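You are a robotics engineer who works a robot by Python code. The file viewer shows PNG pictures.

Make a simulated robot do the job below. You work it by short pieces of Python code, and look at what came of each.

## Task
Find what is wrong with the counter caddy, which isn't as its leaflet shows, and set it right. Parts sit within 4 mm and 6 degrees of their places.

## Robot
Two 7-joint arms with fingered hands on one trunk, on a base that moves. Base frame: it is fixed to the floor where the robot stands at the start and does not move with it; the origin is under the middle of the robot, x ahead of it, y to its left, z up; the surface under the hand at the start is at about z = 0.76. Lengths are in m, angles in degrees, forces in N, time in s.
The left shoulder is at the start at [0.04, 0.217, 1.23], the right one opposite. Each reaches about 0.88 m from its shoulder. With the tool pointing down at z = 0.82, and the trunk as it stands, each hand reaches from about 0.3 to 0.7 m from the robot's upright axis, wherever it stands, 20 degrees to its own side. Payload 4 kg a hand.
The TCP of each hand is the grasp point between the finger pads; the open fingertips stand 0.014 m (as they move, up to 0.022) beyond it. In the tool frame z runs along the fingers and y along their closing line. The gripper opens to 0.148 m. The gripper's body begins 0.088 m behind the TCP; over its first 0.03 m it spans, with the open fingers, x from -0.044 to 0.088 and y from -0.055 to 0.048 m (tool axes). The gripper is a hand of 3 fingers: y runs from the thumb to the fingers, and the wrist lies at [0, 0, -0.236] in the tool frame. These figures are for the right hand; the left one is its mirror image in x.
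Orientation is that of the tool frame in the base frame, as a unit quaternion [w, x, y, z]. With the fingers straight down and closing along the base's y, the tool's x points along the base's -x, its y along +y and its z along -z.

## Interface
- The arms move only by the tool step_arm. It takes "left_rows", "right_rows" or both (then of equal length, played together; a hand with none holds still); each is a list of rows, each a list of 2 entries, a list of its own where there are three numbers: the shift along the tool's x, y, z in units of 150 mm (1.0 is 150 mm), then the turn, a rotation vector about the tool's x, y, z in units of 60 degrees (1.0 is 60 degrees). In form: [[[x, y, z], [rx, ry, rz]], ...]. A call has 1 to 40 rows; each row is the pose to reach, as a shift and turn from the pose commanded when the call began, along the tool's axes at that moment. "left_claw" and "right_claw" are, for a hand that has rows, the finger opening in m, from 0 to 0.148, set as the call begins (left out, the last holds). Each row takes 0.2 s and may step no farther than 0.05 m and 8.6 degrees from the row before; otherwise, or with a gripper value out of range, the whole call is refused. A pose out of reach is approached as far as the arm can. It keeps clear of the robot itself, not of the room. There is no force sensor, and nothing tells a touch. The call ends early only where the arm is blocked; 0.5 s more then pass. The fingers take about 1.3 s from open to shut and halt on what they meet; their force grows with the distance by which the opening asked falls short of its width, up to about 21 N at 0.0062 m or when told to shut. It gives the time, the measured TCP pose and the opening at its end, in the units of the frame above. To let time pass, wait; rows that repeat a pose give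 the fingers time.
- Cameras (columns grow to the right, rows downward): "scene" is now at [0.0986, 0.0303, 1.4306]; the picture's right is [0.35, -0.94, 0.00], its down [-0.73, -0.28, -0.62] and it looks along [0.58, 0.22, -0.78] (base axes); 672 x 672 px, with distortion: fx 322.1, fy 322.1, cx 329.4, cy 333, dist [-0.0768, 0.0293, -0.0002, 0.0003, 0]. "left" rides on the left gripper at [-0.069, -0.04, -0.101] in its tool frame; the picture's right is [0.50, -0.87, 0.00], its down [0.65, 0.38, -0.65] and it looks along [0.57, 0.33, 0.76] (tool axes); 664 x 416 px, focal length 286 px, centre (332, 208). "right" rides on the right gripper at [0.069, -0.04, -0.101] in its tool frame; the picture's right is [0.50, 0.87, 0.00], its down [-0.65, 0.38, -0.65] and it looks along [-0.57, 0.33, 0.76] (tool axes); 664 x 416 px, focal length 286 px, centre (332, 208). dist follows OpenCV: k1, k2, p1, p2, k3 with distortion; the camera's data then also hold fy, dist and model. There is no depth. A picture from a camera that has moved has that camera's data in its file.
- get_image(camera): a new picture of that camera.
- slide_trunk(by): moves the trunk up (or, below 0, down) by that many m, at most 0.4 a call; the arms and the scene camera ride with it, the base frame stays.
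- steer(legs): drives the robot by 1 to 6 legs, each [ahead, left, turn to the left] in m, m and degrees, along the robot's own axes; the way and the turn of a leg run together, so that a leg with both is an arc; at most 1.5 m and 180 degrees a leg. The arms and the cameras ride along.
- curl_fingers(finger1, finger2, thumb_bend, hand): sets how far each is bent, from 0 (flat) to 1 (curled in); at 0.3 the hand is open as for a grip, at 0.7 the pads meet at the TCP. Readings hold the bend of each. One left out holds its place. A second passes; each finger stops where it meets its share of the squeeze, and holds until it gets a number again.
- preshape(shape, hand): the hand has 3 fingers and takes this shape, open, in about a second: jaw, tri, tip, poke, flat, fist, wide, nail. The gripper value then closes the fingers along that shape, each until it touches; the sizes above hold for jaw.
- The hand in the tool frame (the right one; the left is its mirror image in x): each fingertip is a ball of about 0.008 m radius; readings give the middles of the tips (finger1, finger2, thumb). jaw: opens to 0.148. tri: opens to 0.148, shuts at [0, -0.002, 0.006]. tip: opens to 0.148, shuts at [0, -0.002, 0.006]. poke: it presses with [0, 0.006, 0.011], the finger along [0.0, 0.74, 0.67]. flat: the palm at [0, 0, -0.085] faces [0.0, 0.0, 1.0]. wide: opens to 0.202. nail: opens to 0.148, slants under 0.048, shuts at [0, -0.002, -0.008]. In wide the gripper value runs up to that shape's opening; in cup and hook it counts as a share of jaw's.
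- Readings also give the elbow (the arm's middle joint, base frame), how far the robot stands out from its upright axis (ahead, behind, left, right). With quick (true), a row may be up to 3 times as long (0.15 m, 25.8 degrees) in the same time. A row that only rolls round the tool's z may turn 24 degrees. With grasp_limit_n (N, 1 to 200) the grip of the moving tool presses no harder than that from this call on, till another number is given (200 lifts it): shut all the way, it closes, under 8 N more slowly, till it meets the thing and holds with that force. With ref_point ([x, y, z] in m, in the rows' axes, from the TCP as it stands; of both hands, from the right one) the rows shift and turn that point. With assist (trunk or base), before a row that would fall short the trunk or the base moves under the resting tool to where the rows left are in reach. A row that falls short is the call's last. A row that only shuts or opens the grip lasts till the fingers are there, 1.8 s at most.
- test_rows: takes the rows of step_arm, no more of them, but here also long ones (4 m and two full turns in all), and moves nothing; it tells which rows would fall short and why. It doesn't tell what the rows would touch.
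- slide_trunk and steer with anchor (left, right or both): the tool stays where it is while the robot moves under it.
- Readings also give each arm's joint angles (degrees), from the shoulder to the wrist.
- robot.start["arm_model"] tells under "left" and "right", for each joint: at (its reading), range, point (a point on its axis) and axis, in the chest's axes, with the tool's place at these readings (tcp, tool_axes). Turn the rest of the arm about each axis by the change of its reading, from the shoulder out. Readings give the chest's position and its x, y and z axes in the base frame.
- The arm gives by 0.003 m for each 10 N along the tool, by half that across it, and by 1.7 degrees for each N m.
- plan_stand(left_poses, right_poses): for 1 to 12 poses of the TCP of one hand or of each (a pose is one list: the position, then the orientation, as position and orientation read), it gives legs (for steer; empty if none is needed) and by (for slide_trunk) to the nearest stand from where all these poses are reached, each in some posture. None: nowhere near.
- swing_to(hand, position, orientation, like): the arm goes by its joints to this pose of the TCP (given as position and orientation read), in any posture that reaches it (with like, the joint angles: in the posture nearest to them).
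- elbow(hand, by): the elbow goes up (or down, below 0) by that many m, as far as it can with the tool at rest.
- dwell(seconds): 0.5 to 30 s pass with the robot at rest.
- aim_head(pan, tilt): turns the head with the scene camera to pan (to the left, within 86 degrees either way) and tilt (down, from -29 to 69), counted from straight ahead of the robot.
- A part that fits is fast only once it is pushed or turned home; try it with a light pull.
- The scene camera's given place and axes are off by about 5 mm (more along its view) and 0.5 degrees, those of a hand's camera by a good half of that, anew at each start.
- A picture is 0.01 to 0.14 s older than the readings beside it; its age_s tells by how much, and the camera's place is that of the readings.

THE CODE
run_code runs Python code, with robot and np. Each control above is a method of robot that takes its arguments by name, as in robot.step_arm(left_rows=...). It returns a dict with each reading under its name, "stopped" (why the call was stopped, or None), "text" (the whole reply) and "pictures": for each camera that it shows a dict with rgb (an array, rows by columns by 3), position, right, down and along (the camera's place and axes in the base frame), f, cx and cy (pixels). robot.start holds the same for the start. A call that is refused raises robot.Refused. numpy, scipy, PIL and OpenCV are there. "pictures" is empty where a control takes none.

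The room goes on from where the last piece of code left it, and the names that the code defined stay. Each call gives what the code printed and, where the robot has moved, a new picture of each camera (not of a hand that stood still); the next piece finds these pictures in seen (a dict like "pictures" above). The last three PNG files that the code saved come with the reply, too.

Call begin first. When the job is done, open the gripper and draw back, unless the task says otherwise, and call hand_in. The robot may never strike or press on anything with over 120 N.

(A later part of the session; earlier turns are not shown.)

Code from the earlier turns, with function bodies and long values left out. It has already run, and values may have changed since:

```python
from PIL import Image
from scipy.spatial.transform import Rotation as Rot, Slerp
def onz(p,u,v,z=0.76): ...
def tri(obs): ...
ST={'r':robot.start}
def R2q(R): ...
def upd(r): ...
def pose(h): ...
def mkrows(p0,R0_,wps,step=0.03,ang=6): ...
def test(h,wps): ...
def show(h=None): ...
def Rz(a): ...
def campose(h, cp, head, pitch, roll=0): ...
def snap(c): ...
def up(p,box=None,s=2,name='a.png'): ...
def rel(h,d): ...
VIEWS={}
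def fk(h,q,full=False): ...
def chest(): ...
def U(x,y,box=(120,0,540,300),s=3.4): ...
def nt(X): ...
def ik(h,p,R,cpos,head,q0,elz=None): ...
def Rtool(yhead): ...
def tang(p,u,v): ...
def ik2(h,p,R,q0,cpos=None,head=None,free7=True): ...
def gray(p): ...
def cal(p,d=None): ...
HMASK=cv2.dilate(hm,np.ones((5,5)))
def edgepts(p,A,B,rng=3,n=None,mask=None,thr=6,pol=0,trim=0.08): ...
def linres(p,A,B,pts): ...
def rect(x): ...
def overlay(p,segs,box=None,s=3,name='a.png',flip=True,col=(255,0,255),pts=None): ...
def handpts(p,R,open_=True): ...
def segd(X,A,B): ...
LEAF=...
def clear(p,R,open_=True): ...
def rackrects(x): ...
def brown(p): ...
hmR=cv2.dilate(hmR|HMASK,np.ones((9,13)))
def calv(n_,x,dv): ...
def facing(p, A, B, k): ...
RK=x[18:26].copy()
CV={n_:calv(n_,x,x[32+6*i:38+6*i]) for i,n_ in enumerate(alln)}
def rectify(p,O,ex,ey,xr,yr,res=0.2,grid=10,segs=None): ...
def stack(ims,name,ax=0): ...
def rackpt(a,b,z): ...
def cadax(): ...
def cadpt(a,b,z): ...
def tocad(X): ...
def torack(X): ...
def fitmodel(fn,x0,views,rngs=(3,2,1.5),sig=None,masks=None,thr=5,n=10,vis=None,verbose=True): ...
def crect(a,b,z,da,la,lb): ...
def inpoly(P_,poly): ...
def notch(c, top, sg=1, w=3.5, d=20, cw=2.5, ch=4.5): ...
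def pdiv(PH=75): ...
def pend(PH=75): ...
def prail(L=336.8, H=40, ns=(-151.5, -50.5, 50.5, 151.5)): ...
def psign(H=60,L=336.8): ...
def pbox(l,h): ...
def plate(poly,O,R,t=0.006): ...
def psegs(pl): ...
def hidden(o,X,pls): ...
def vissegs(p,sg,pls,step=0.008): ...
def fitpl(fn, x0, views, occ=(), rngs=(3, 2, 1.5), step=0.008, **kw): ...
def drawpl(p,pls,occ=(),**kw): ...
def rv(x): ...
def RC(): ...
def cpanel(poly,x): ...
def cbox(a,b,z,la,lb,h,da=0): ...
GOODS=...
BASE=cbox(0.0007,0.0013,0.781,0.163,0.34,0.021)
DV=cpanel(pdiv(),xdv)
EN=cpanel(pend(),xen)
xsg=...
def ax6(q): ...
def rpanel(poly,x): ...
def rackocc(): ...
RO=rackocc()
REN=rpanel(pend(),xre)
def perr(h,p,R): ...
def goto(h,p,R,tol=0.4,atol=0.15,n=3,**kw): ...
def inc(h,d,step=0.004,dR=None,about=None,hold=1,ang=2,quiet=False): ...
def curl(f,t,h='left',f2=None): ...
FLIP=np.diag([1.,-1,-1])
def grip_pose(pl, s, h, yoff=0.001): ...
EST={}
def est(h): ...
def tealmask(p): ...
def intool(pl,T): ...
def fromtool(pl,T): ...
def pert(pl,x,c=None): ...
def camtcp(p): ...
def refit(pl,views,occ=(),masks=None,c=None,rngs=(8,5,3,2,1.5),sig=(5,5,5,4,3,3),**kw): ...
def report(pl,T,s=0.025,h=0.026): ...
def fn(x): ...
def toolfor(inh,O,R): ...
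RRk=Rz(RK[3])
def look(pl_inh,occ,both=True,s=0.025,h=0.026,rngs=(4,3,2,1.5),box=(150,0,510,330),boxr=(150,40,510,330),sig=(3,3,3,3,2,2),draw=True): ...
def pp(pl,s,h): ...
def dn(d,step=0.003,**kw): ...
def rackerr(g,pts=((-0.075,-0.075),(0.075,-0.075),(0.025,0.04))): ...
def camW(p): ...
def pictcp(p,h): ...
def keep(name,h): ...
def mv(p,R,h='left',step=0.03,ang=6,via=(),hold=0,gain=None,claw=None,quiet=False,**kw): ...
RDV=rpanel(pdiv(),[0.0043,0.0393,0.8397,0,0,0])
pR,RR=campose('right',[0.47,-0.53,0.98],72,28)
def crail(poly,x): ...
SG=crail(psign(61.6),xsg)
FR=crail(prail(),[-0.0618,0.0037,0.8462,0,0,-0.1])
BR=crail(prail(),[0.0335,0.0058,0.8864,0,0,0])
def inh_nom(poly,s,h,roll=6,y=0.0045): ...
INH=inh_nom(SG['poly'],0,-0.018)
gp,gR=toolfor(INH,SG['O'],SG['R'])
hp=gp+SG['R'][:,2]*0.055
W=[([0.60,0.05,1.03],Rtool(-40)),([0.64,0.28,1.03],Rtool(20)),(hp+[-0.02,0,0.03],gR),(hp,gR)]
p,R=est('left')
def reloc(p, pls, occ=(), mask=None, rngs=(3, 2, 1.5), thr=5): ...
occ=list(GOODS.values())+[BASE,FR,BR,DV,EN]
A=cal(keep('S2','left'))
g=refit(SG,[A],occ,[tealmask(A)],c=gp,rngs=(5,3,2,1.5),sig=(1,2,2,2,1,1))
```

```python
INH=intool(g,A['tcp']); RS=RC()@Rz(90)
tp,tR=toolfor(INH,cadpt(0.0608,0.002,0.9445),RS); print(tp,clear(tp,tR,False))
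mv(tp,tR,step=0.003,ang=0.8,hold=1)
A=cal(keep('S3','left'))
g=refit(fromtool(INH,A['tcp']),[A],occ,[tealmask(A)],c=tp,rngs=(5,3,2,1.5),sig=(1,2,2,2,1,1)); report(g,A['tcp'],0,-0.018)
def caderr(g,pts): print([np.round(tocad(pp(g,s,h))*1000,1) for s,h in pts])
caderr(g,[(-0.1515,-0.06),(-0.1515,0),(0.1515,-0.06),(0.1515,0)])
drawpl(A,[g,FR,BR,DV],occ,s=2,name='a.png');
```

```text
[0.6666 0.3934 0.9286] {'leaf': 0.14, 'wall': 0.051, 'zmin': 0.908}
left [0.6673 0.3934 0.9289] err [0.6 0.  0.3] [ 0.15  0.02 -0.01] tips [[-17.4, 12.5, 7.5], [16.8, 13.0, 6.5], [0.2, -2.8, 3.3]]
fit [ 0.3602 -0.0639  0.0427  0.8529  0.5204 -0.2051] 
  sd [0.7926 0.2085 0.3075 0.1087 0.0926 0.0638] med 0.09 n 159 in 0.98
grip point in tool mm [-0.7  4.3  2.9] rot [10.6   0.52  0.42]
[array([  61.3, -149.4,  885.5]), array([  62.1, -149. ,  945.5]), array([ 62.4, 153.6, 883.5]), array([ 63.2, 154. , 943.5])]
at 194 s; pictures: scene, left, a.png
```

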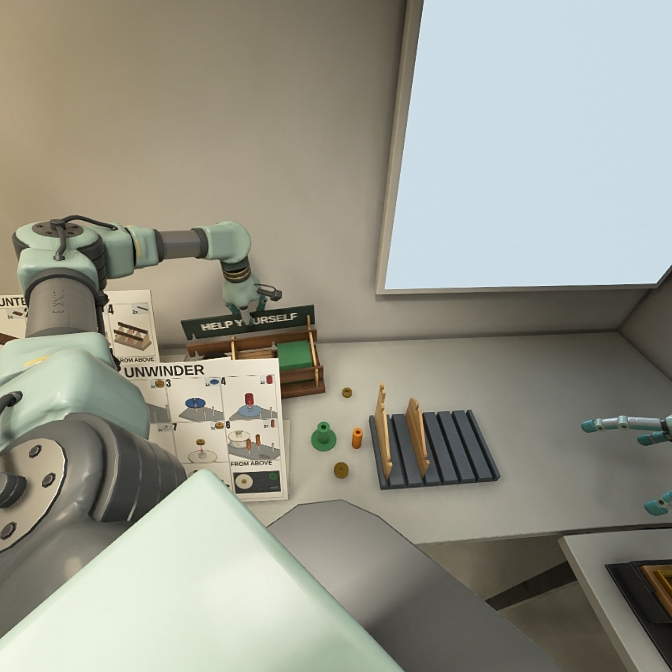

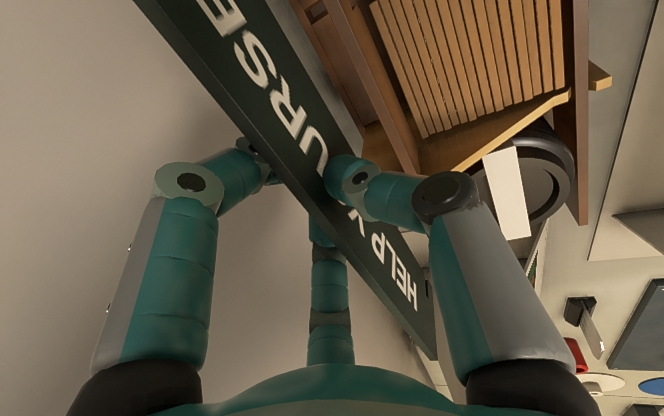

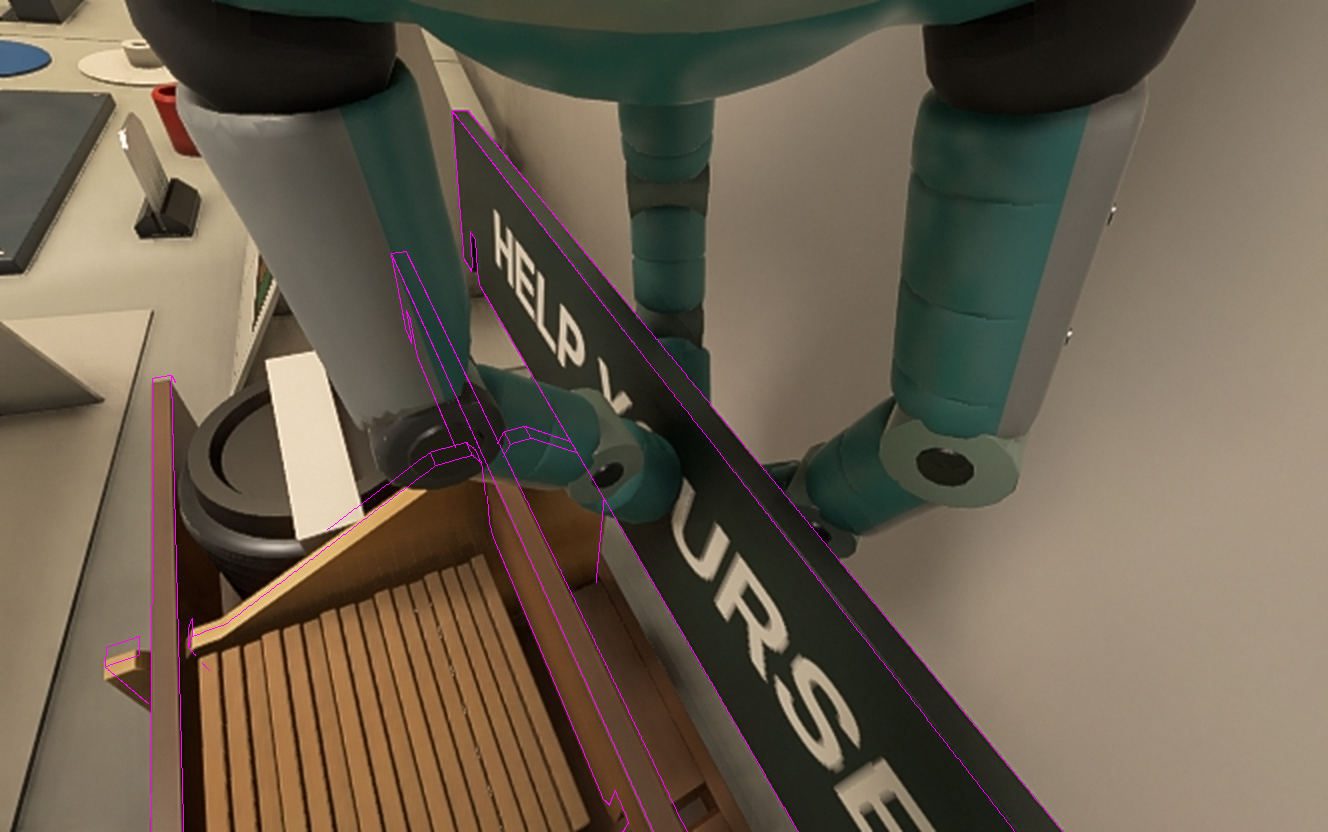

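```python
def scrop(box=(170,280,350,410),s=4):
    p=snap('scene'); im=Image.fromarray(p['rgb']).crop(box); return im.resize((im.width*s,im.height*s),Image.LANCZOS)
ims=[scrop()]
dn([0,0,0.012],gain=0); ims.append(scrop())
A=cal(keep('S4','left')); g=refit(fromtool(INH,A['tcp']),[A],occ,[tealmask(A)],c=A['tcp'][0],rngs=(5,3,2,1.5),sig=(1,2,2,2,1,1)); report(g,A['tcp'],0,-0.018)
stack(ims,'a.png',1)
```

```text
left [0.6678 0.3932 0.9411] err [ 0.8 -0.2  0.4] [-0.07 -0.05  0.06] tips [[-17.4, 12.5, 7.5], [16.8, 13.0, 6.5], [0.2, -2.8, 3.3]]
fit [ 0.4861 -0.1335 -0.0873  0.901   0.5504 -0.0564] 
  sd [0.793  0.2101 0.3136 0.1106 0.0923 0.064 ] med 0.1 n 160 in 0.97
grip point in tool mm [-0.6  4.4  3. ] rot [10.65  0.5   0.27]
at 196 s; pictures: scene, left, a.png
```

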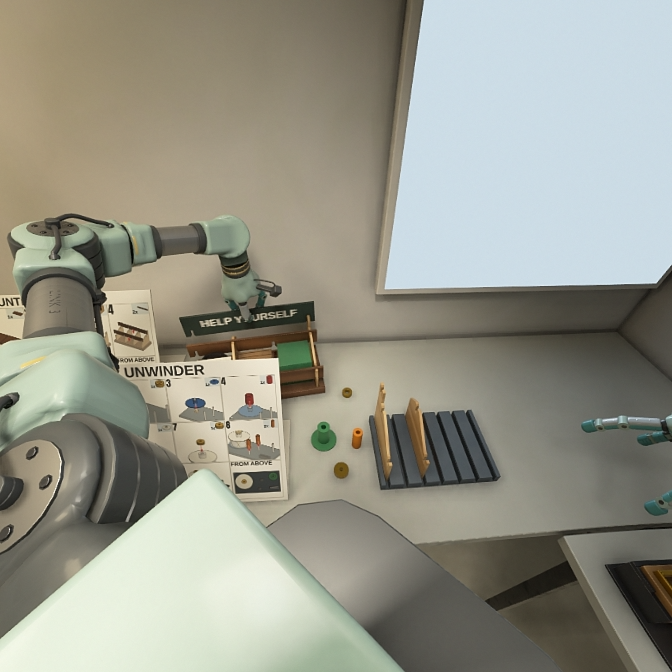

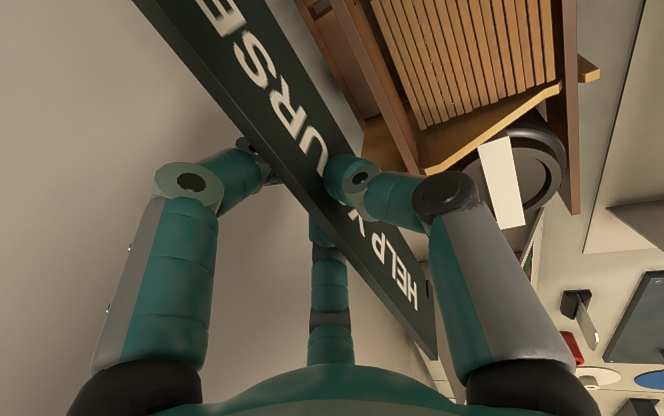

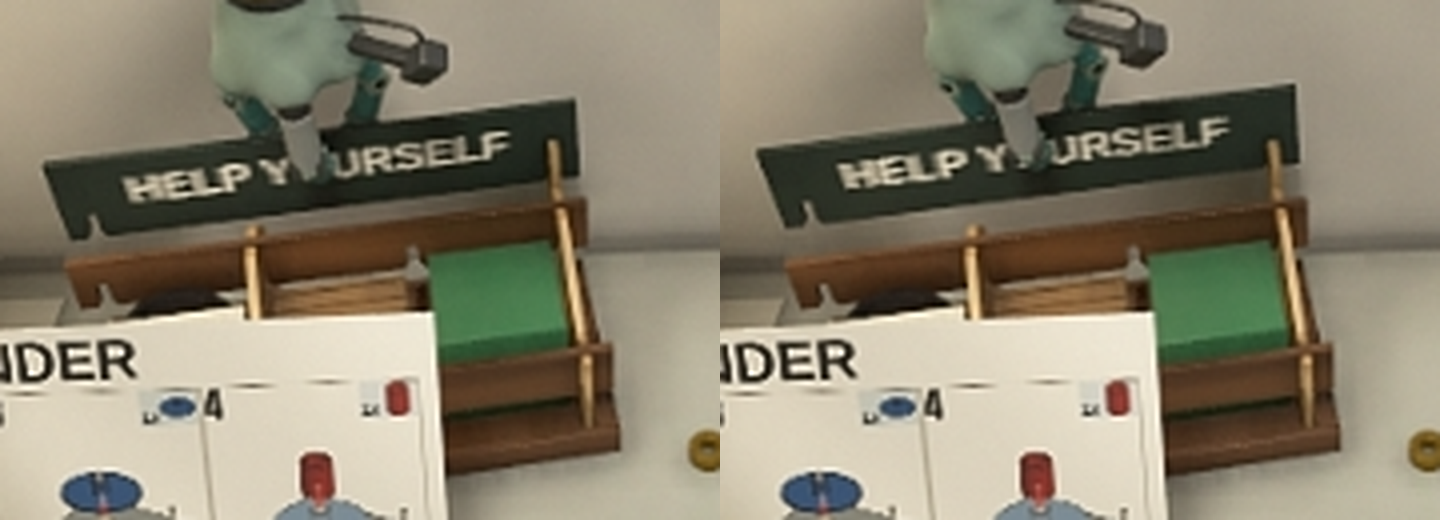

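```python
dn([0,0,0.03],step=0.004,gain=0); dn([0,0,0.03],step=0.008)
A=cal(keep('S5','left')); g=refit(fromtool(INH,A['tcp']),[A],occ,[tealmask(A)],c=A['tcp'][0],rngs=(5,3,2,1.5),sig=(1,2,2,2,1,1)); report(g,A['tcp'],0,-0.018); INH=intool(g,A['tcp'])
def ntp(n,t,z): a=np.radians(18.7); return np.array([n*np.cos(a)-t*np.sin(a),n*np.sin(a)+t*np.cos(a),z])
def partclear(inh,p,R):
    pl=fromtool(inh,(p,R)); X=np.array([pp(pl,s,h) for s,h in pl['poly']]+[pp(pl,s,0) for s in np.linspace(pl['poly'][:,0].min(),pl['poly'][:,0].max(),9)])
    lf=min(segd(x_,np.array(l[0])*(1-s)+np.array(l[2])*s,np.array(l[1])*(1-s)+np.array(l[3])*s) for x_ in X for l in LEAF for s in np.linspace(0,1,15))
    wl=min((0.833 if (nt(x_)[1]>-0.12 or x_[2]<0.9) else 0.795)-nt(x_)[0] for x_ in X)
    return round(float(lf),3),round(float(wl),3),round(float(X[:,2].min()),3)
def pathcheck(inh,W):
    p0,R0_=est('left'); res=[]
    for p,R in W:
        for t in np.linspace(0,1,6)[1:]:
            pi=p0+(np.array(p)-p0)*t; Ri=R0_@Rot.from_rotvec(Rot.from_matrix(R0_.T@R).as_rotvec()*t).as_matrix()
            c=clear(pi,Ri,False); res.append((*(partclear(inh,pi,Ri) if inh else (9,9,9)),c['leaf'],c['wall']))
        p0,R0_=np.array(p),R; print('part leaf/wall/zmin, hand leaf/wall',np.min(res,0)); res=[]
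def carryW(inh,ztop): return [toolfor(inh,ntp(0.69,0.10,ztop),Rz(108.7)),toolfor(inh,ntp(0.64,-0.12,ztop),Rz(100)),toolfor(inh,ntp(0.55,-0.22,ztop),Rz(50))]
W=carryW(INH,1.015)+[toolfor(INH,rackpt(0,-3*RK[5],1.0),RRk)]
pathcheck(INH,W); test('left',W+[toolfor(INH,rackpt(0,-3*RK[5],0.826),RRk)])
```

```text
left [0.6675 0.3946 0.9709] err [0.5 1.2 0.2] [-0.08  0.08  0.02] tips [[-17.4, 12.5, 7.5], [16.8, 13.0, 6.5], [0.2, -2.8, 3.3]]
left [0.6669 0.393  1.0001] err [-0.1 -0.4 -0.6] [-0.07  0.    0.04] tips [[-17.4, 12.5, 7.5], [16.8, 13.0, 6.5], [0.2, -2.8, 3.3]]
fit [ 0.3615 -0.141  -0.1085  0.9848  0.5953 -0.0699] 
  sd [0.7874 0.2076 0.3081 0.1085 0.0931 0.0656] med 0.08 n 161 in 0.98
grip point in tool mm [-0.7  4.4  3. ] rot [10.73  0.46  0.27]
part leaf/wall/zmin, hand leaf/wall [0.072 0.068 0.953 0.084 0.067]
part leaf/wall/zmin, hand leaf/wall [0.133 0.134 0.953 0.075 0.138]
part leaf/wall/zmin, hand leaf/wall [0.151 0.101 0.953 0.178 0.149]
part leaf/wall/zmin, hand leaf/wall [0.293 0.11  0.938 0.257 0.211]
every row is in reach
left fingertips at the last pose, as now bent (base frame): [[0.544, -0.216, 0.807], [0.577, -0.206, 0.807], [0.555, -0.196, 0.808]]
at 199 s; pictures: scene, left
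```

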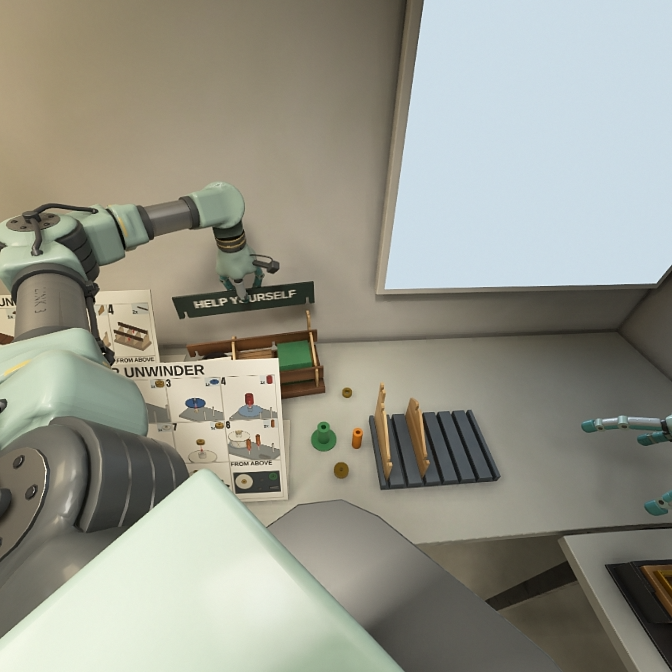

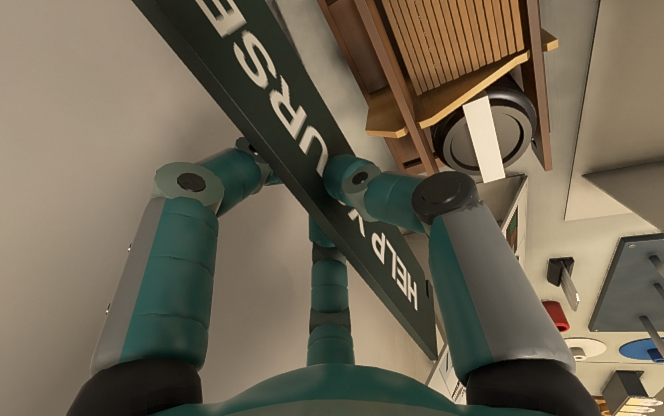

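```python
mv(*W[1],via=W[:1],step=0.025,ang=4); mv(*W[3],via=W[2:3],step=0.025,ang=4)
mv(*toolfor(INH,rackpt(0,-3*RK[5],0.826+0.032),RRk),step=0.015); show('left')
ROC=RO+[REN,RDV]
def look(pl_inh,occ,both=True,s=0.0,h=-0.018,rngs=(4,3,2,1.5),box=(150,0,510,400),boxr=(130,40,530,330),sig=(2,2,2,2,1.5,1.5),draw=True,static=None):
    A=cal(keep('cur','left')); vs=[A]; ms=[tealmask(A)]
    if both: B=cal(keep('curr','right')); vs.append(B); ms.append(hmR)
    if static:
        g0=fromtool(pl_inh,A['tcp']); vs=[reloc(v,static,[o for o in occ if not any(o is q for q in static)]+[g0],m) for v,m in zip(vs,ms)]; A=vs[0]; B=vs[-1]
    g0=fromtool(pl_inh,A['tcp']); g=refit(g0,vs,occ,ms,c=A['tcp'][0],rngs=rngs,sig=sig); report(g,A['tcp'],s,h)
    if draw:
        drawpl(A,[g]+(static or []),occ,box=box,s=2.6,name='a.png')
        if both: drawpl(B,[g],occ,box=boxr,s=3,name='b.png')
    ST['A']=A
    if both: ST['B']=B
    return g,intool(g,A['tcp'])
g,INH=look(INH,ROC,static=RO); SGP=[(-0.085,-0.0616),(0.085,-0.0616),(0,0)]; rackerr(g,SGP); print(-3*RK[5])
```

```text
left [0.6396 0.0911 0.9987] err [-0.2 -0.3 -0.5] [-0.22  0.15 -0.42] tips [[-17.4, 12.5, 7.5], [15.5, 11.4, 7.6], [0.2, -2.8, 3.3]]
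left [ 0.5591 -0.1997  0.9838] err [ 1.2 -0.3 -0.3] [0.38 0.02 0.11] tips [[-17.4, 12.5, 7.5], [15.5, 11.4, 7.6], [0.2, -2.8, 3.3]]
left [ 0.558  -0.1989  0.8412] err [ 0.1  0.5 -1. ] [-0.05 -0.09  0.03] tips [[-17.4, 12.5, 7.5], [15.5, 11.4, 7.6], [0.2, -2.8, 3.3]]
left [0.5576, -0.1979, 0.8403] [0.092, 0.982, 0.162, 0.012] w 0.0079 j [79.9, 13.5, -100.0, 70.5, 103.5, -76.0, 34.5] el [0.4808, 0.1111, 1.1498]
reloc [-0.49 -0.27 -1.09 -0.03  0.01  0.03]
reloc [-0.58 -0.68 -0.51 -0.04  0.01  0.02]
fit [ 1.2844 -0.1991  0.0199  0.8038  0.1234 -0.0142] 
  sd [0.0774 0.0335 0.0454 0.0528 0.0256 0.0188] med 0.26 n 384 in 0.82
grip point in tool mm [0.6 4.5 3.1] rot [11.54  0.34  0.27]
[array([ -84.1, -114.8,  795.3]), array([  85.9, -114.7,  795.1]), array([   1. , -115.5,  856.8])]
-0.1144332253675488
at 211 s; pictures: scene, left, a.png, b.png
```

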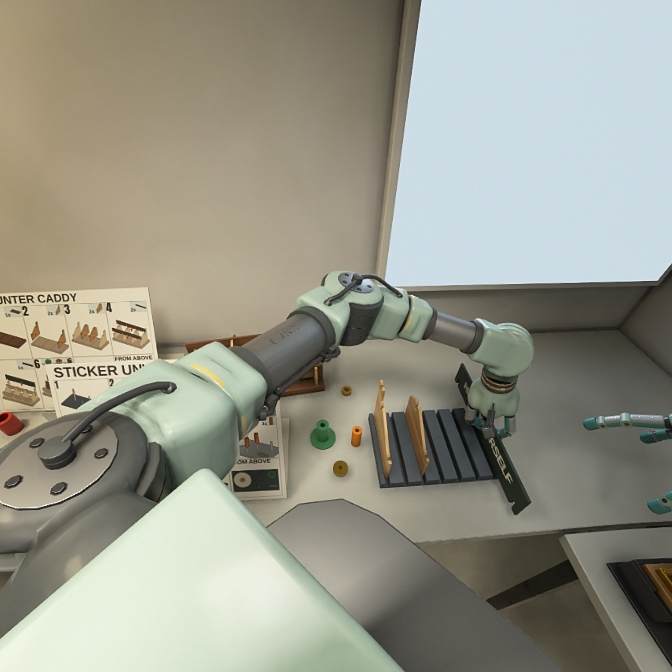

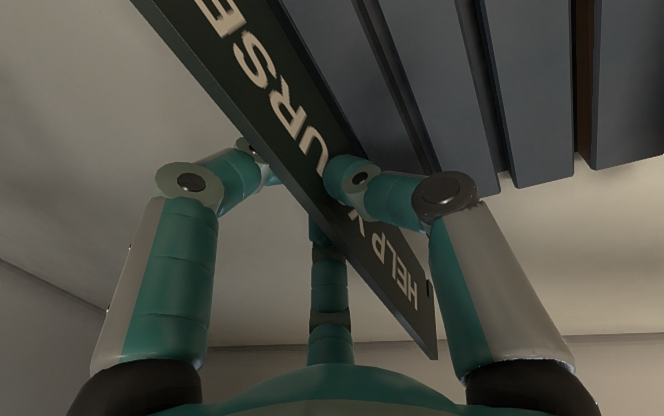

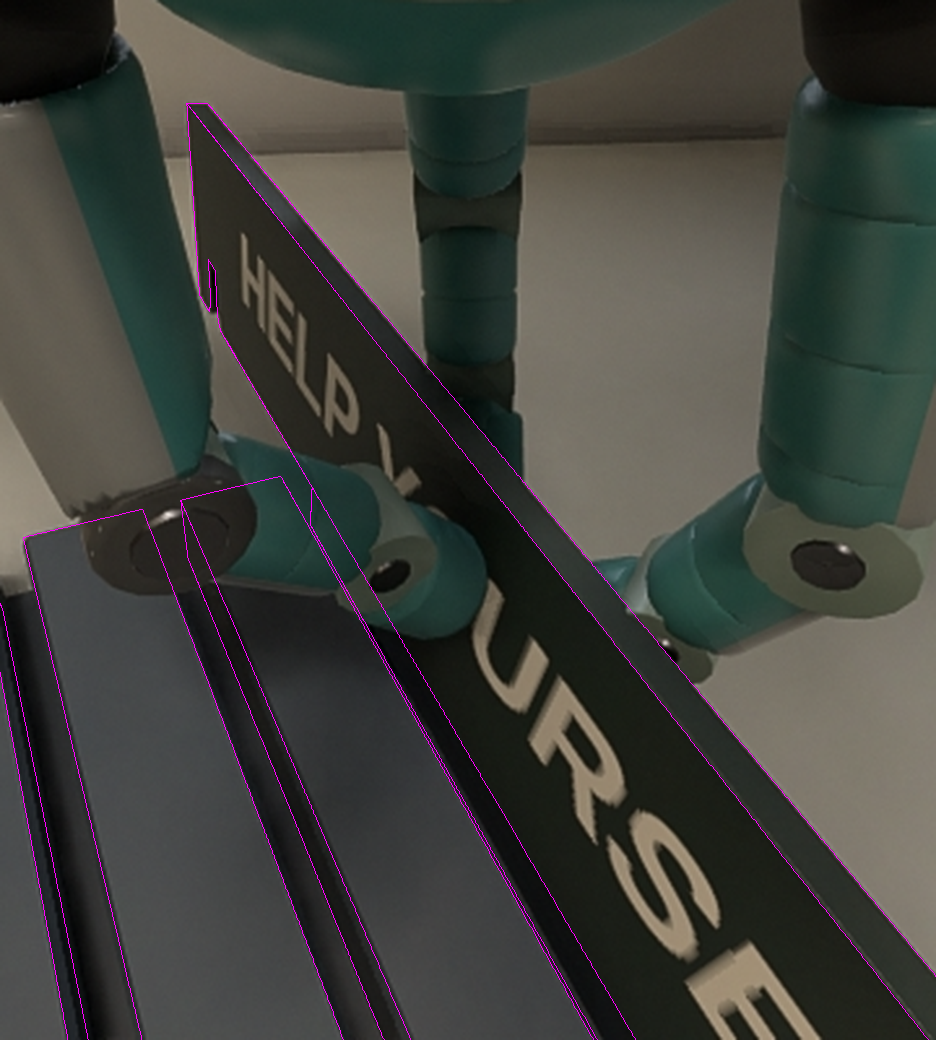

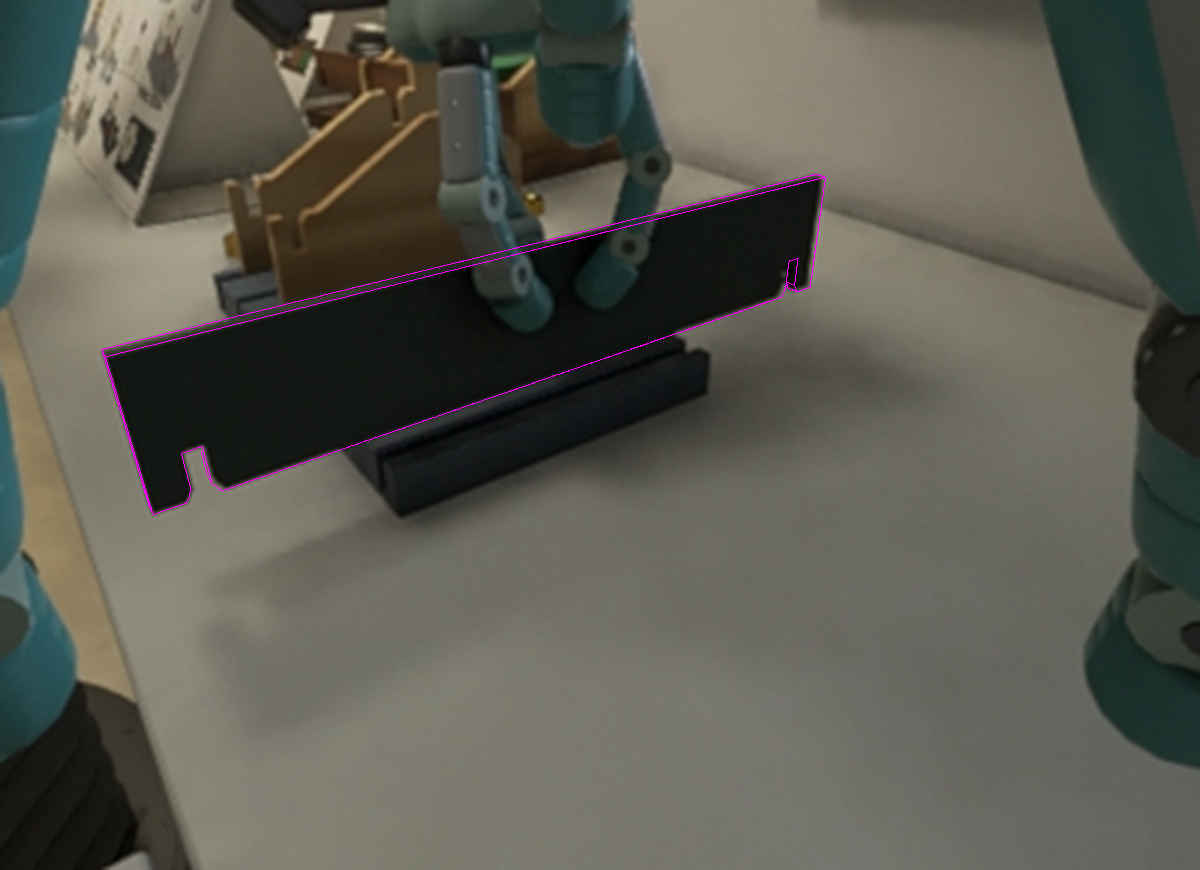

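```python
g00=g; c0=ST['A']['tcp'][0]
def fn(x):
    q=pert(g00,x,c0); q['poly']=prail(x[7],x[6],(-x[8],x[8])); return [q]
xx=fitpl(fn,[0,0,0,0,0,0,61.6,336.8,151.5],[ST['A'],ST['B']],ROC,rngs=(2,1.5),sig=[2,2,2,2,1,1,2,2,2],masks=[tealmask(ST['A']),hmR],step=0.004)
dn([0,0,-0.015],gain=0); dn([0,0,-0.015],gain=0)
g,INH=look(INH,ROC,draw=False); rackerr(g,SGP)
curl(0.53,0.645)
g,_=look(INH,ROC,draw=False); rackerr(g,SGP); RSG=g
dn([0,0,0.05],step=0.008)
```

```text
fit [  0.3954  -0.2456  -0.3537   0.2516   0.0494  -0.0611  61.1937 338.2182
 151.2308] 
  sd [0.5796 0.139  0.1868 0.0748 0.0783 0.0581 0.1451 1.2045 0.5291] med 0.14 n 278 in 0.95
left [ 0.5579 -0.1989  0.8263] err [-0. -0. -0.] [0.01 0.01 0.18] tips [[-17.4, 12.5, 7.5], [15.5, 11.4, 7.6], [0.2, -2.8, 3.3]]
left [ 0.5579 -0.1987  0.8107] err [-0.1  0.2 -0.6] [ 0.12 -0.02  0.13] tips [[-17.4, 12.5, 7.5], [15.5, 11.4, 7.6], [0.2, -2.8, 3.3]]
fit [-0.0095 -0.0274 -0.0967 -0.1795  0.0248  0.038 ] 
  sd [0.078  0.036  0.0485 0.0984 0.0249 0.0199] med 0.18 n 307 in 0.85
grip point in tool mm [0.6 4.5 3.2] rot [11.36  0.32  0.23]
[array([ -82.7, -113.4,  764.9]), array([  87.3, -112.9,  764.8]), array([   2.3, -113.9,  826.5])]
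curl [0.53, 0.53, 0.63] [[-34.6, 19.5, 6.2], [33.1, 19.3, 6.0], [-0.5, -19.5, 6.3]] 0.0372 [ 0.5571 -0.1992  0.8109]
fit [ 0.0832  0.3986 -0.2631 -0.6705 -0.0018  0.0712] 
  sd [0.0783 0.0355 0.0481 0.0946 0.0248 0.0197] med 0.15 n 311 in 0.86
grip point in tool mm [0.7 4.1 3.3] rot [10.69  0.32  0.16]
[array([ -82.7, -113.6,  764.9]), array([  87.3, -112.8,  764.9]), array([   2.3, -113.2,  826.5])]
left [ 0.5569 -0.1984  0.8609] err [-1.   0.5 -0.4] [0.02 0.04 0.2 ] tips [[-34.6, 19.5, 6.2], [34.4, 20.5, 5.7], [-0.5, -19.5, 6.3]]
at 217 s; pictures: scene, left
```

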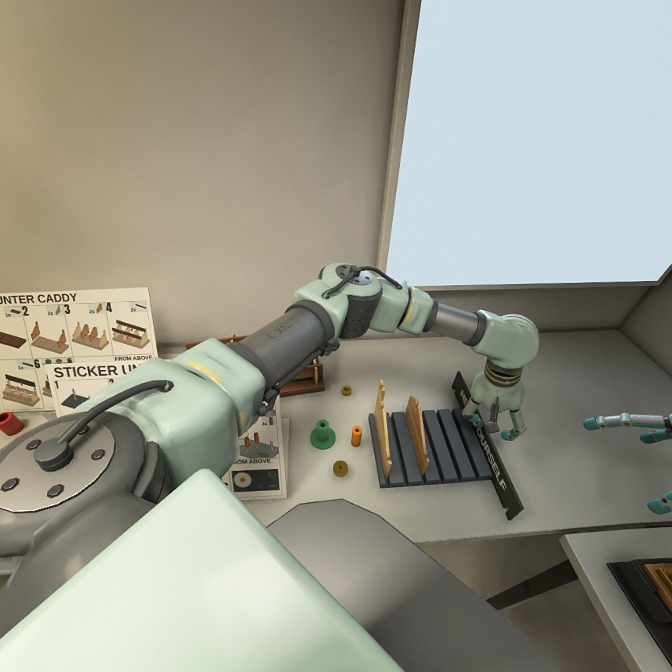

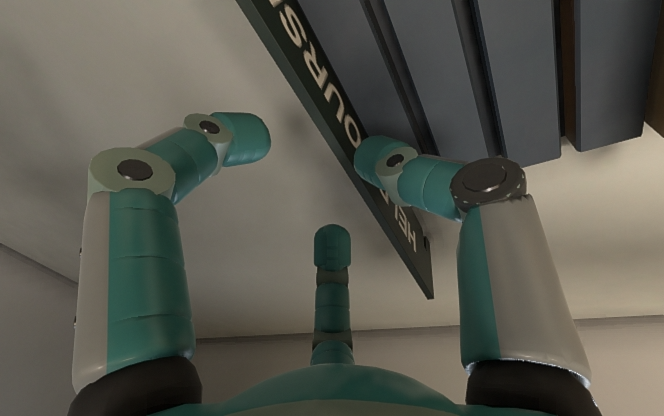

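```python
X1,res=tri([(CV['L8'],183,63),(CV['L10'],474,72)]); print(X1,nt(X1),res)
X2=onz(cal(VIEWS['L7']),369,137,X1[2]); print(X2,nt(X2))
p,R=est('left')
mv([0.60,0.05,1.03],Rtool(-40),via=[(p+[0,0,0.14],R)])
curl(0.3,0.3)
def view(name,cp,hd,pt,via=()):
    pL,RL=campose('left',cp,hd,pt); c=clear(pL,RL); assert c['leaf']>0.02 and c['wall']>0.02,c
    mv(pL,RL,via=via,quiet=True); return cal(keep(name,'left'))
D1=view('D1',[0.64,0.20,1.08],100,55); D2=view('D2',[0.53,0.30,1.10],30,56)
def refit_caddy(vs,pls,occ0,rngs=(5,3,2,1.5)):
    out=[]
    for i,pl in enumerate(pls):
        oc=list(occ0)+out+list(pls[i+1:]); out.append(refit(pl,vs,oc,[HMASK]*len(vs),rngs=rngs,sig=(3,3,3,4,2,2),verbose=False))
        g=out[-1]; print('O',np.round(tocad(g['O'])*1000,1),'up',np.round(np.degrees(RC().T@g['R'][:,2])[:2],2),'dir',np.round(np.degrees(np.arctan2(*(RC().T@g['R'][:,0])[[1,0]])),2))
    return out
G_=list(GOODS.values())+[BASE]
DV,EN,FR,BR=refit_caddy([D1,D2],[cpanel(pdiv(),[0.0004,0.052,0.8464,-0.5,0,0]),cpanel(pend(),[0.0002,-0.149,0.8466,-0.5,0,0]),crail(prail(),[-0.0618,0.001,0.8462,0,0,0]),crail(prail(),[0.0335,0.002,0.8864,0,0,0])],G_)
stack([drawpl(v,[DV,EN,FR,BR],G_,box=(130,0,530,280),s=2.2,name=None) for v in (D1,D2)],'a.png',1)
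```

```text
[0.4721 0.226  1.0299] [0.5196 0.0627 1.0299] [array([0.3, 1.9]), array([ 0.6, -2.7])]
[0.3454 0.6243 1.0299] [0.5273 0.4806 1.0299]
left [0.6008 0.0488 1.0296] err [ 0.8 -1.2 -0.4] [-0.02  0.02 -0.17] tips [[-34.6, 19.5, 6.2], [34.4, 20.5, 5.7], [-0.5, -19.5, 6.3]]
curl [0.35, 0.34, 0.34] [[-63.0, 36.3, 6.6], [63.7, 37.2, 8.1], [-0.1, -73.3, 7.6]] 0.1107 [0.5999 0.0478 1.0297]
O [ -0.2  50.9 846.9] up [ 0.35 -0.31] dir 0.12
O [  -0.8 -148.2  849. ] up [-0.44 -0.01] dir 0.04
O [-61.7   0.8 845.6] up [-0.29  0.3 ] dir 89.88
O [ 33.    2.4 886.7] up [-0.92  0.88] dir 89.46
at 229 s; pictures: scene, left, a.png
```

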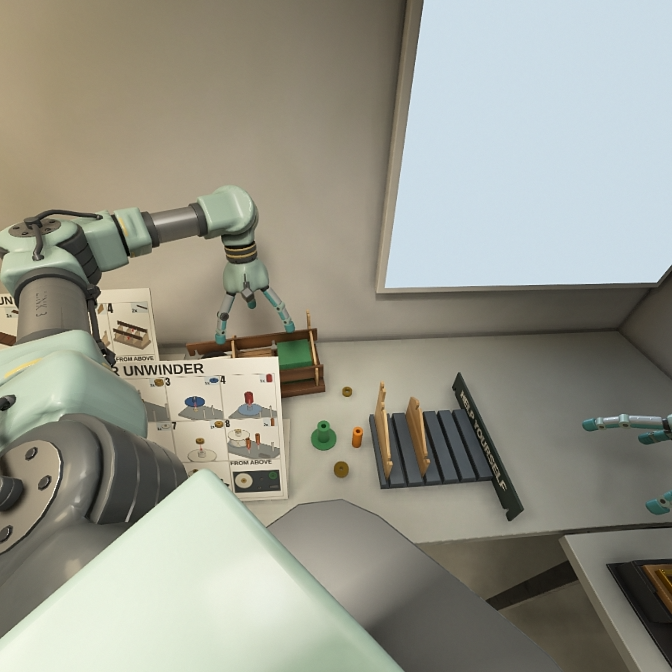

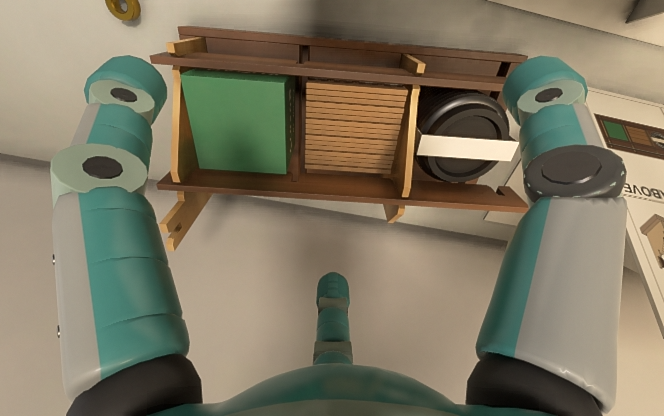

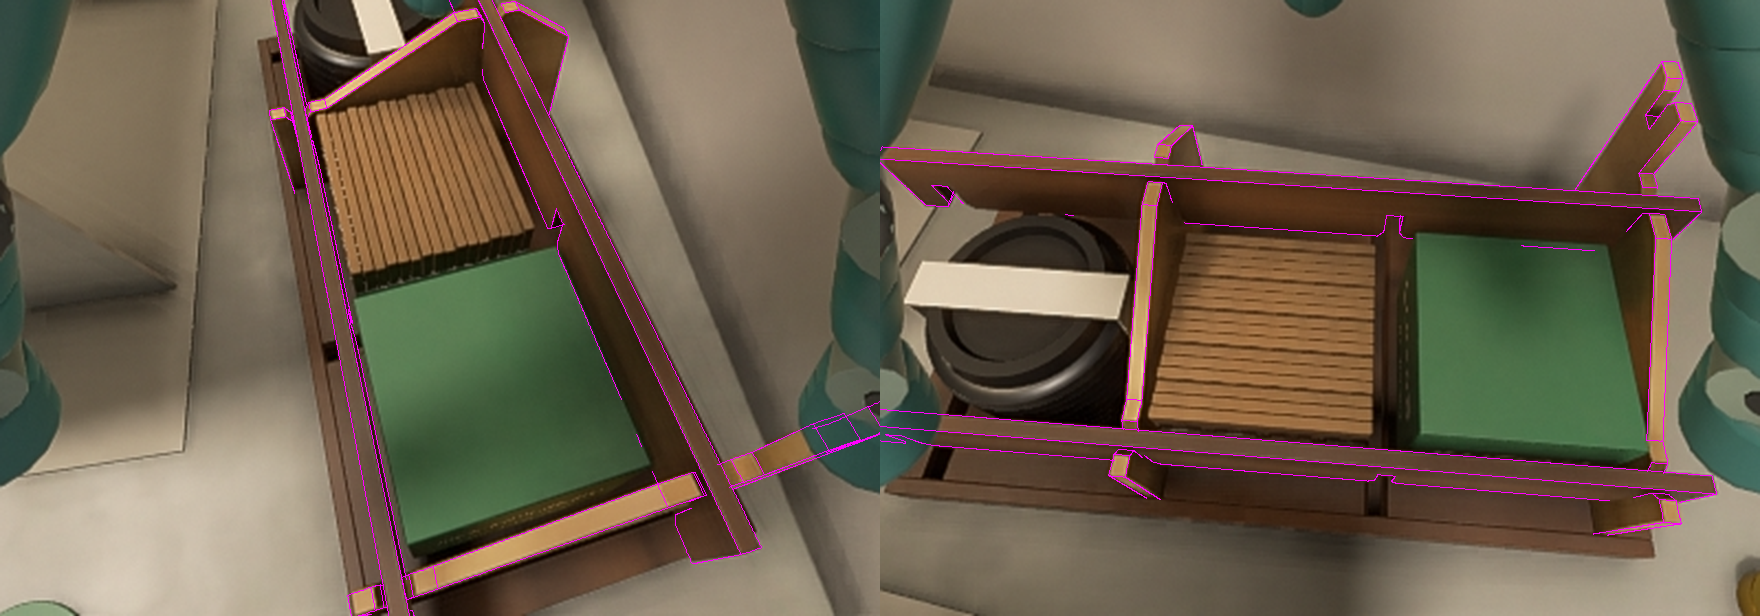

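```python
LEAF[0]=((0.345,0.624,1.03),(0.475,0.226,1.03),(0.197,0.583,0.76),(0.33,0.188,0.76))
def handpts(p,R,open_=True):
    P_=[((-0.078,-0.045,-0.115),0.028),((0,0,-0.11),0.052),((0,0,-0.17),0.035),((0,0,-0.236),0.055)]
    for a in ((-0.071,0.041),(0.071,0.041),(0,-0.082)):
        k=1 if open_ else 0.25
        P_+=[((a[0]*k,a[1]*k,0.004),0.011),((a[0]*(0.85 if open_ else 0.65),a[1]*(0.85 if open_ else 0.65),-0.042),0.012)]
    return [(p+R@np.array(a),r) for a,r in P_]
curl(0.58,0.645); curl(0.58,0.645)
BRn=crail(prail(),[0.0333,0.002,0.8867,-0.4,0,-0.2])
IA=inh_nom(prail(),-0.004,-0.014,roll=11,y=0.0012); ap,gR=toolfor(IA,BRn['O'],BRn['R'])
IG=inh_nom(prail(),-0.004,-0.014,roll=11,y=0.0037); gp,gR=toolfor(IG,BRn['O'],BRn['R'])
W=[(ap+[0,0,0.11],gR),(ap+[0,0,0.04],gR)]; pathcheck(None,W)
mv(*W[1],via=W[:1],step=0.02); mv(*W[1])
A=cal(keep('cur','left')); drawpl(A,[BR,FR,DV],G_,s=2,name='a.png');
```

```text
curl [0.51, 0.52, 0.64] [[-35.1, 20.5, 10.1], [35.2, 20.1, 10.1], [-0.1, -20.0, 5.1]] 0.0404 [0.5884 0.3314 0.9913]
curl [0.57, 0.57, 0.64] [[-27.3, 15.6, 5.9], [27.8, 16.2, 5.8], [-0.3, -19.0, 6.0]] 0.0292 [0.5884 0.3314 0.9913]
part leaf/wall/zmin, hand leaf/wall [9.    9.    9.    0.085 0.076]
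part leaf/wall/zmin, hand leaf/wall [9.    9.    9.    0.127 0.076]
left [0.6449 0.3778 0.9191] err [-1.4  0.1  0.8] [-0.01  0.04  0.01] tips [[-27.3, 15.6, 5.9], [27.8, 16.2, 5.8], [-0.3, -19.0, 6.0]]
left [0.647  0.3776 0.9178] err [ 0.8 -0.2 -0.6] [-0.06  0.06 -0.02] tips [[-27.3, 15.6, 5.9], [27.8, 16.2, 5.8], [-0.3, -19.0, 6.0]]
at 236 s; pictures: scene, left, a.png
```

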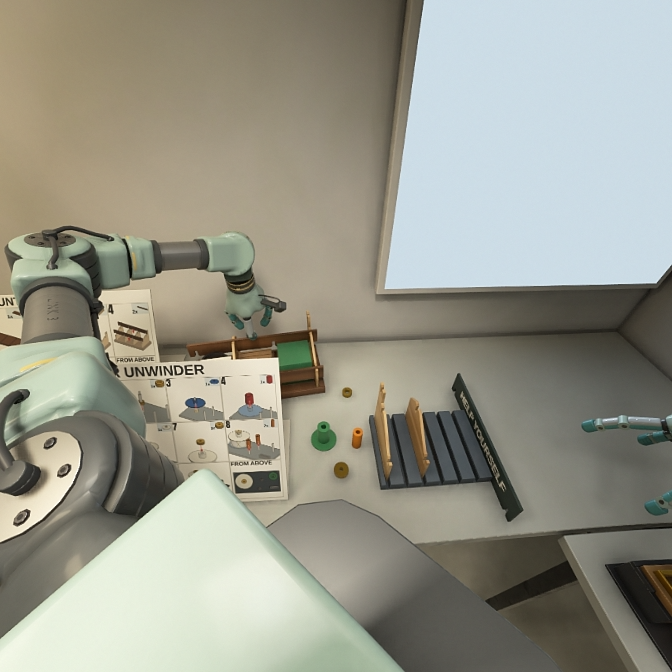

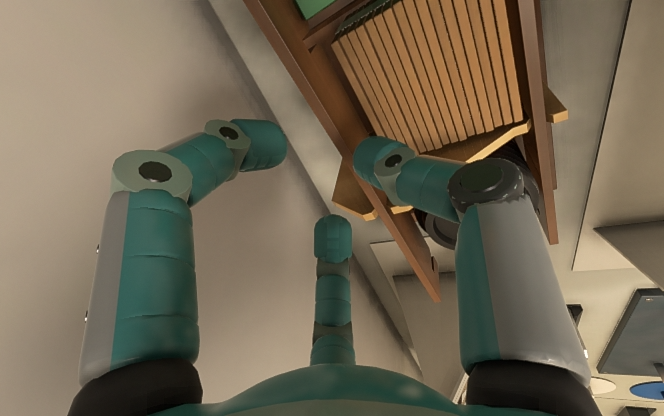

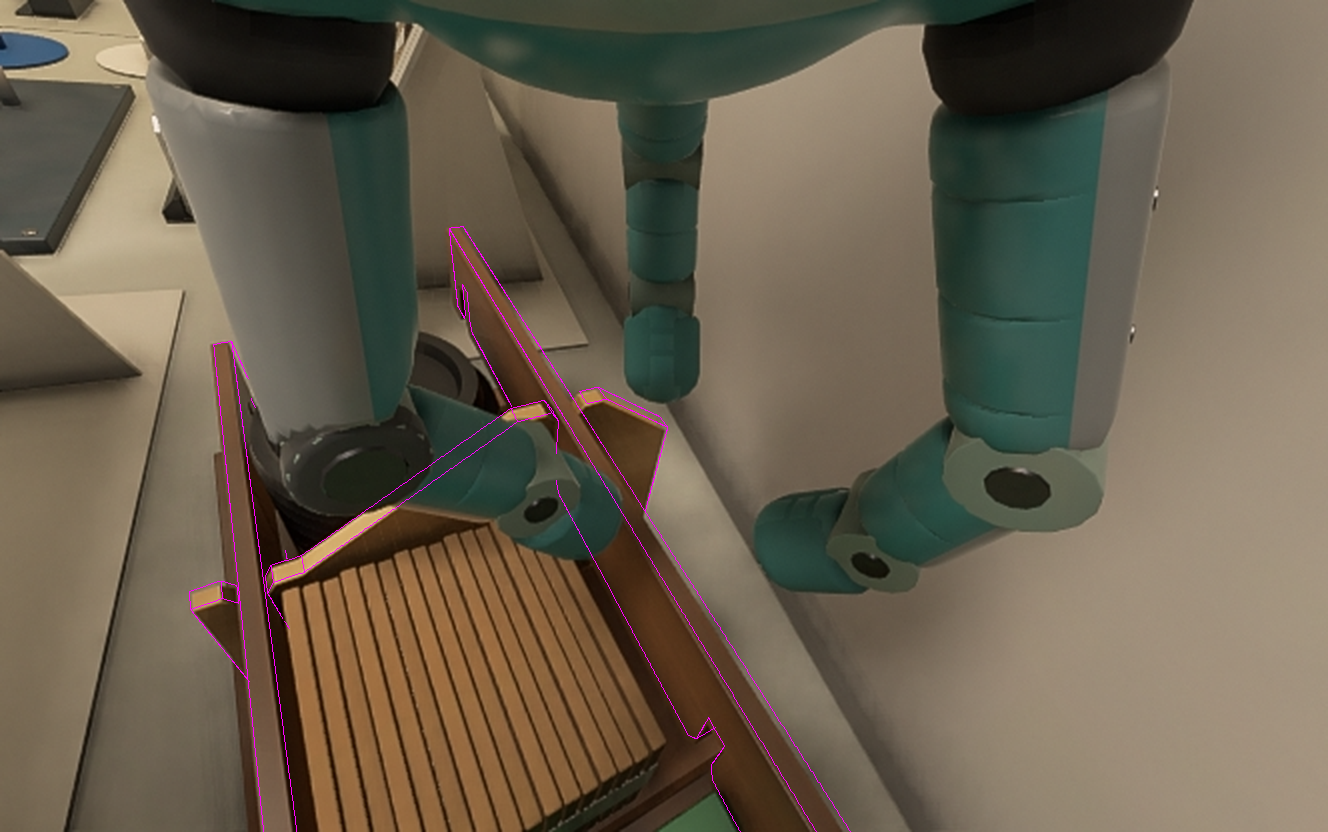

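```python
mv(ap+[0,0,0.018],gR,step=0.005); mv(gp,gR,via=[(ap,gR)],step=0.004)
curl(0.645,0.75)
occ=G_+[FR,DV,EN]
RLP=[(-0.1515,-0.04),(-0.1515,0),(0.1515,-0.04),(0.1515,0)]
g,INH=look(intool(BRn,pictcp(snap('left'),'left')),occ,both=False,s=-0.004,h=-0.014,box=None); caderr(g,RLP)
```

```text
left [0.6472 0.3782 0.8963] err [ 0.9  0.4 -0.1] [-0.07  0.09 -0.03] tips [[-27.3, 15.6, 5.9], [27.8, 16.2, 5.8], [-0.3, -19.0, 6.0]]
left [0.6444 0.3761 0.8785] err [ 0.4 -0.6  0.6] [-0.04  0.04 -0.15] tips [[-27.3, 15.6, 5.9], [27.8, 16.2, 5.8], [-0.3, -19.0, 6.0]]
curl [0.62, 0.62, 0.7] [[-16.9, 13.2, 7.2], [17.1, 12.7, 6.8], [0.2, -2.8, 4.2]] 0.0088 [0.6433 0.3742 0.8779]
fit [-0.3085 -1.6179 -1.3811 -0.3596 -0.5502  0.1172] 
  sd [0.096  0.2695 0.3959 0.1723 0.1218 0.085 ] med 0.07 n 148 in 0.98
grip point in tool mm [0.7 4.1 8. ] rot [10.52  0.63 -0.06]
[array([  34.9, -149.8,  845. ]), array([  34.6, -149.9,  885. ]), array([ 35.3, 153.2, 845.8]), array([ 35.1, 153.1, 885.8])]
at 240 s; pictures: scene, left, a.png
```

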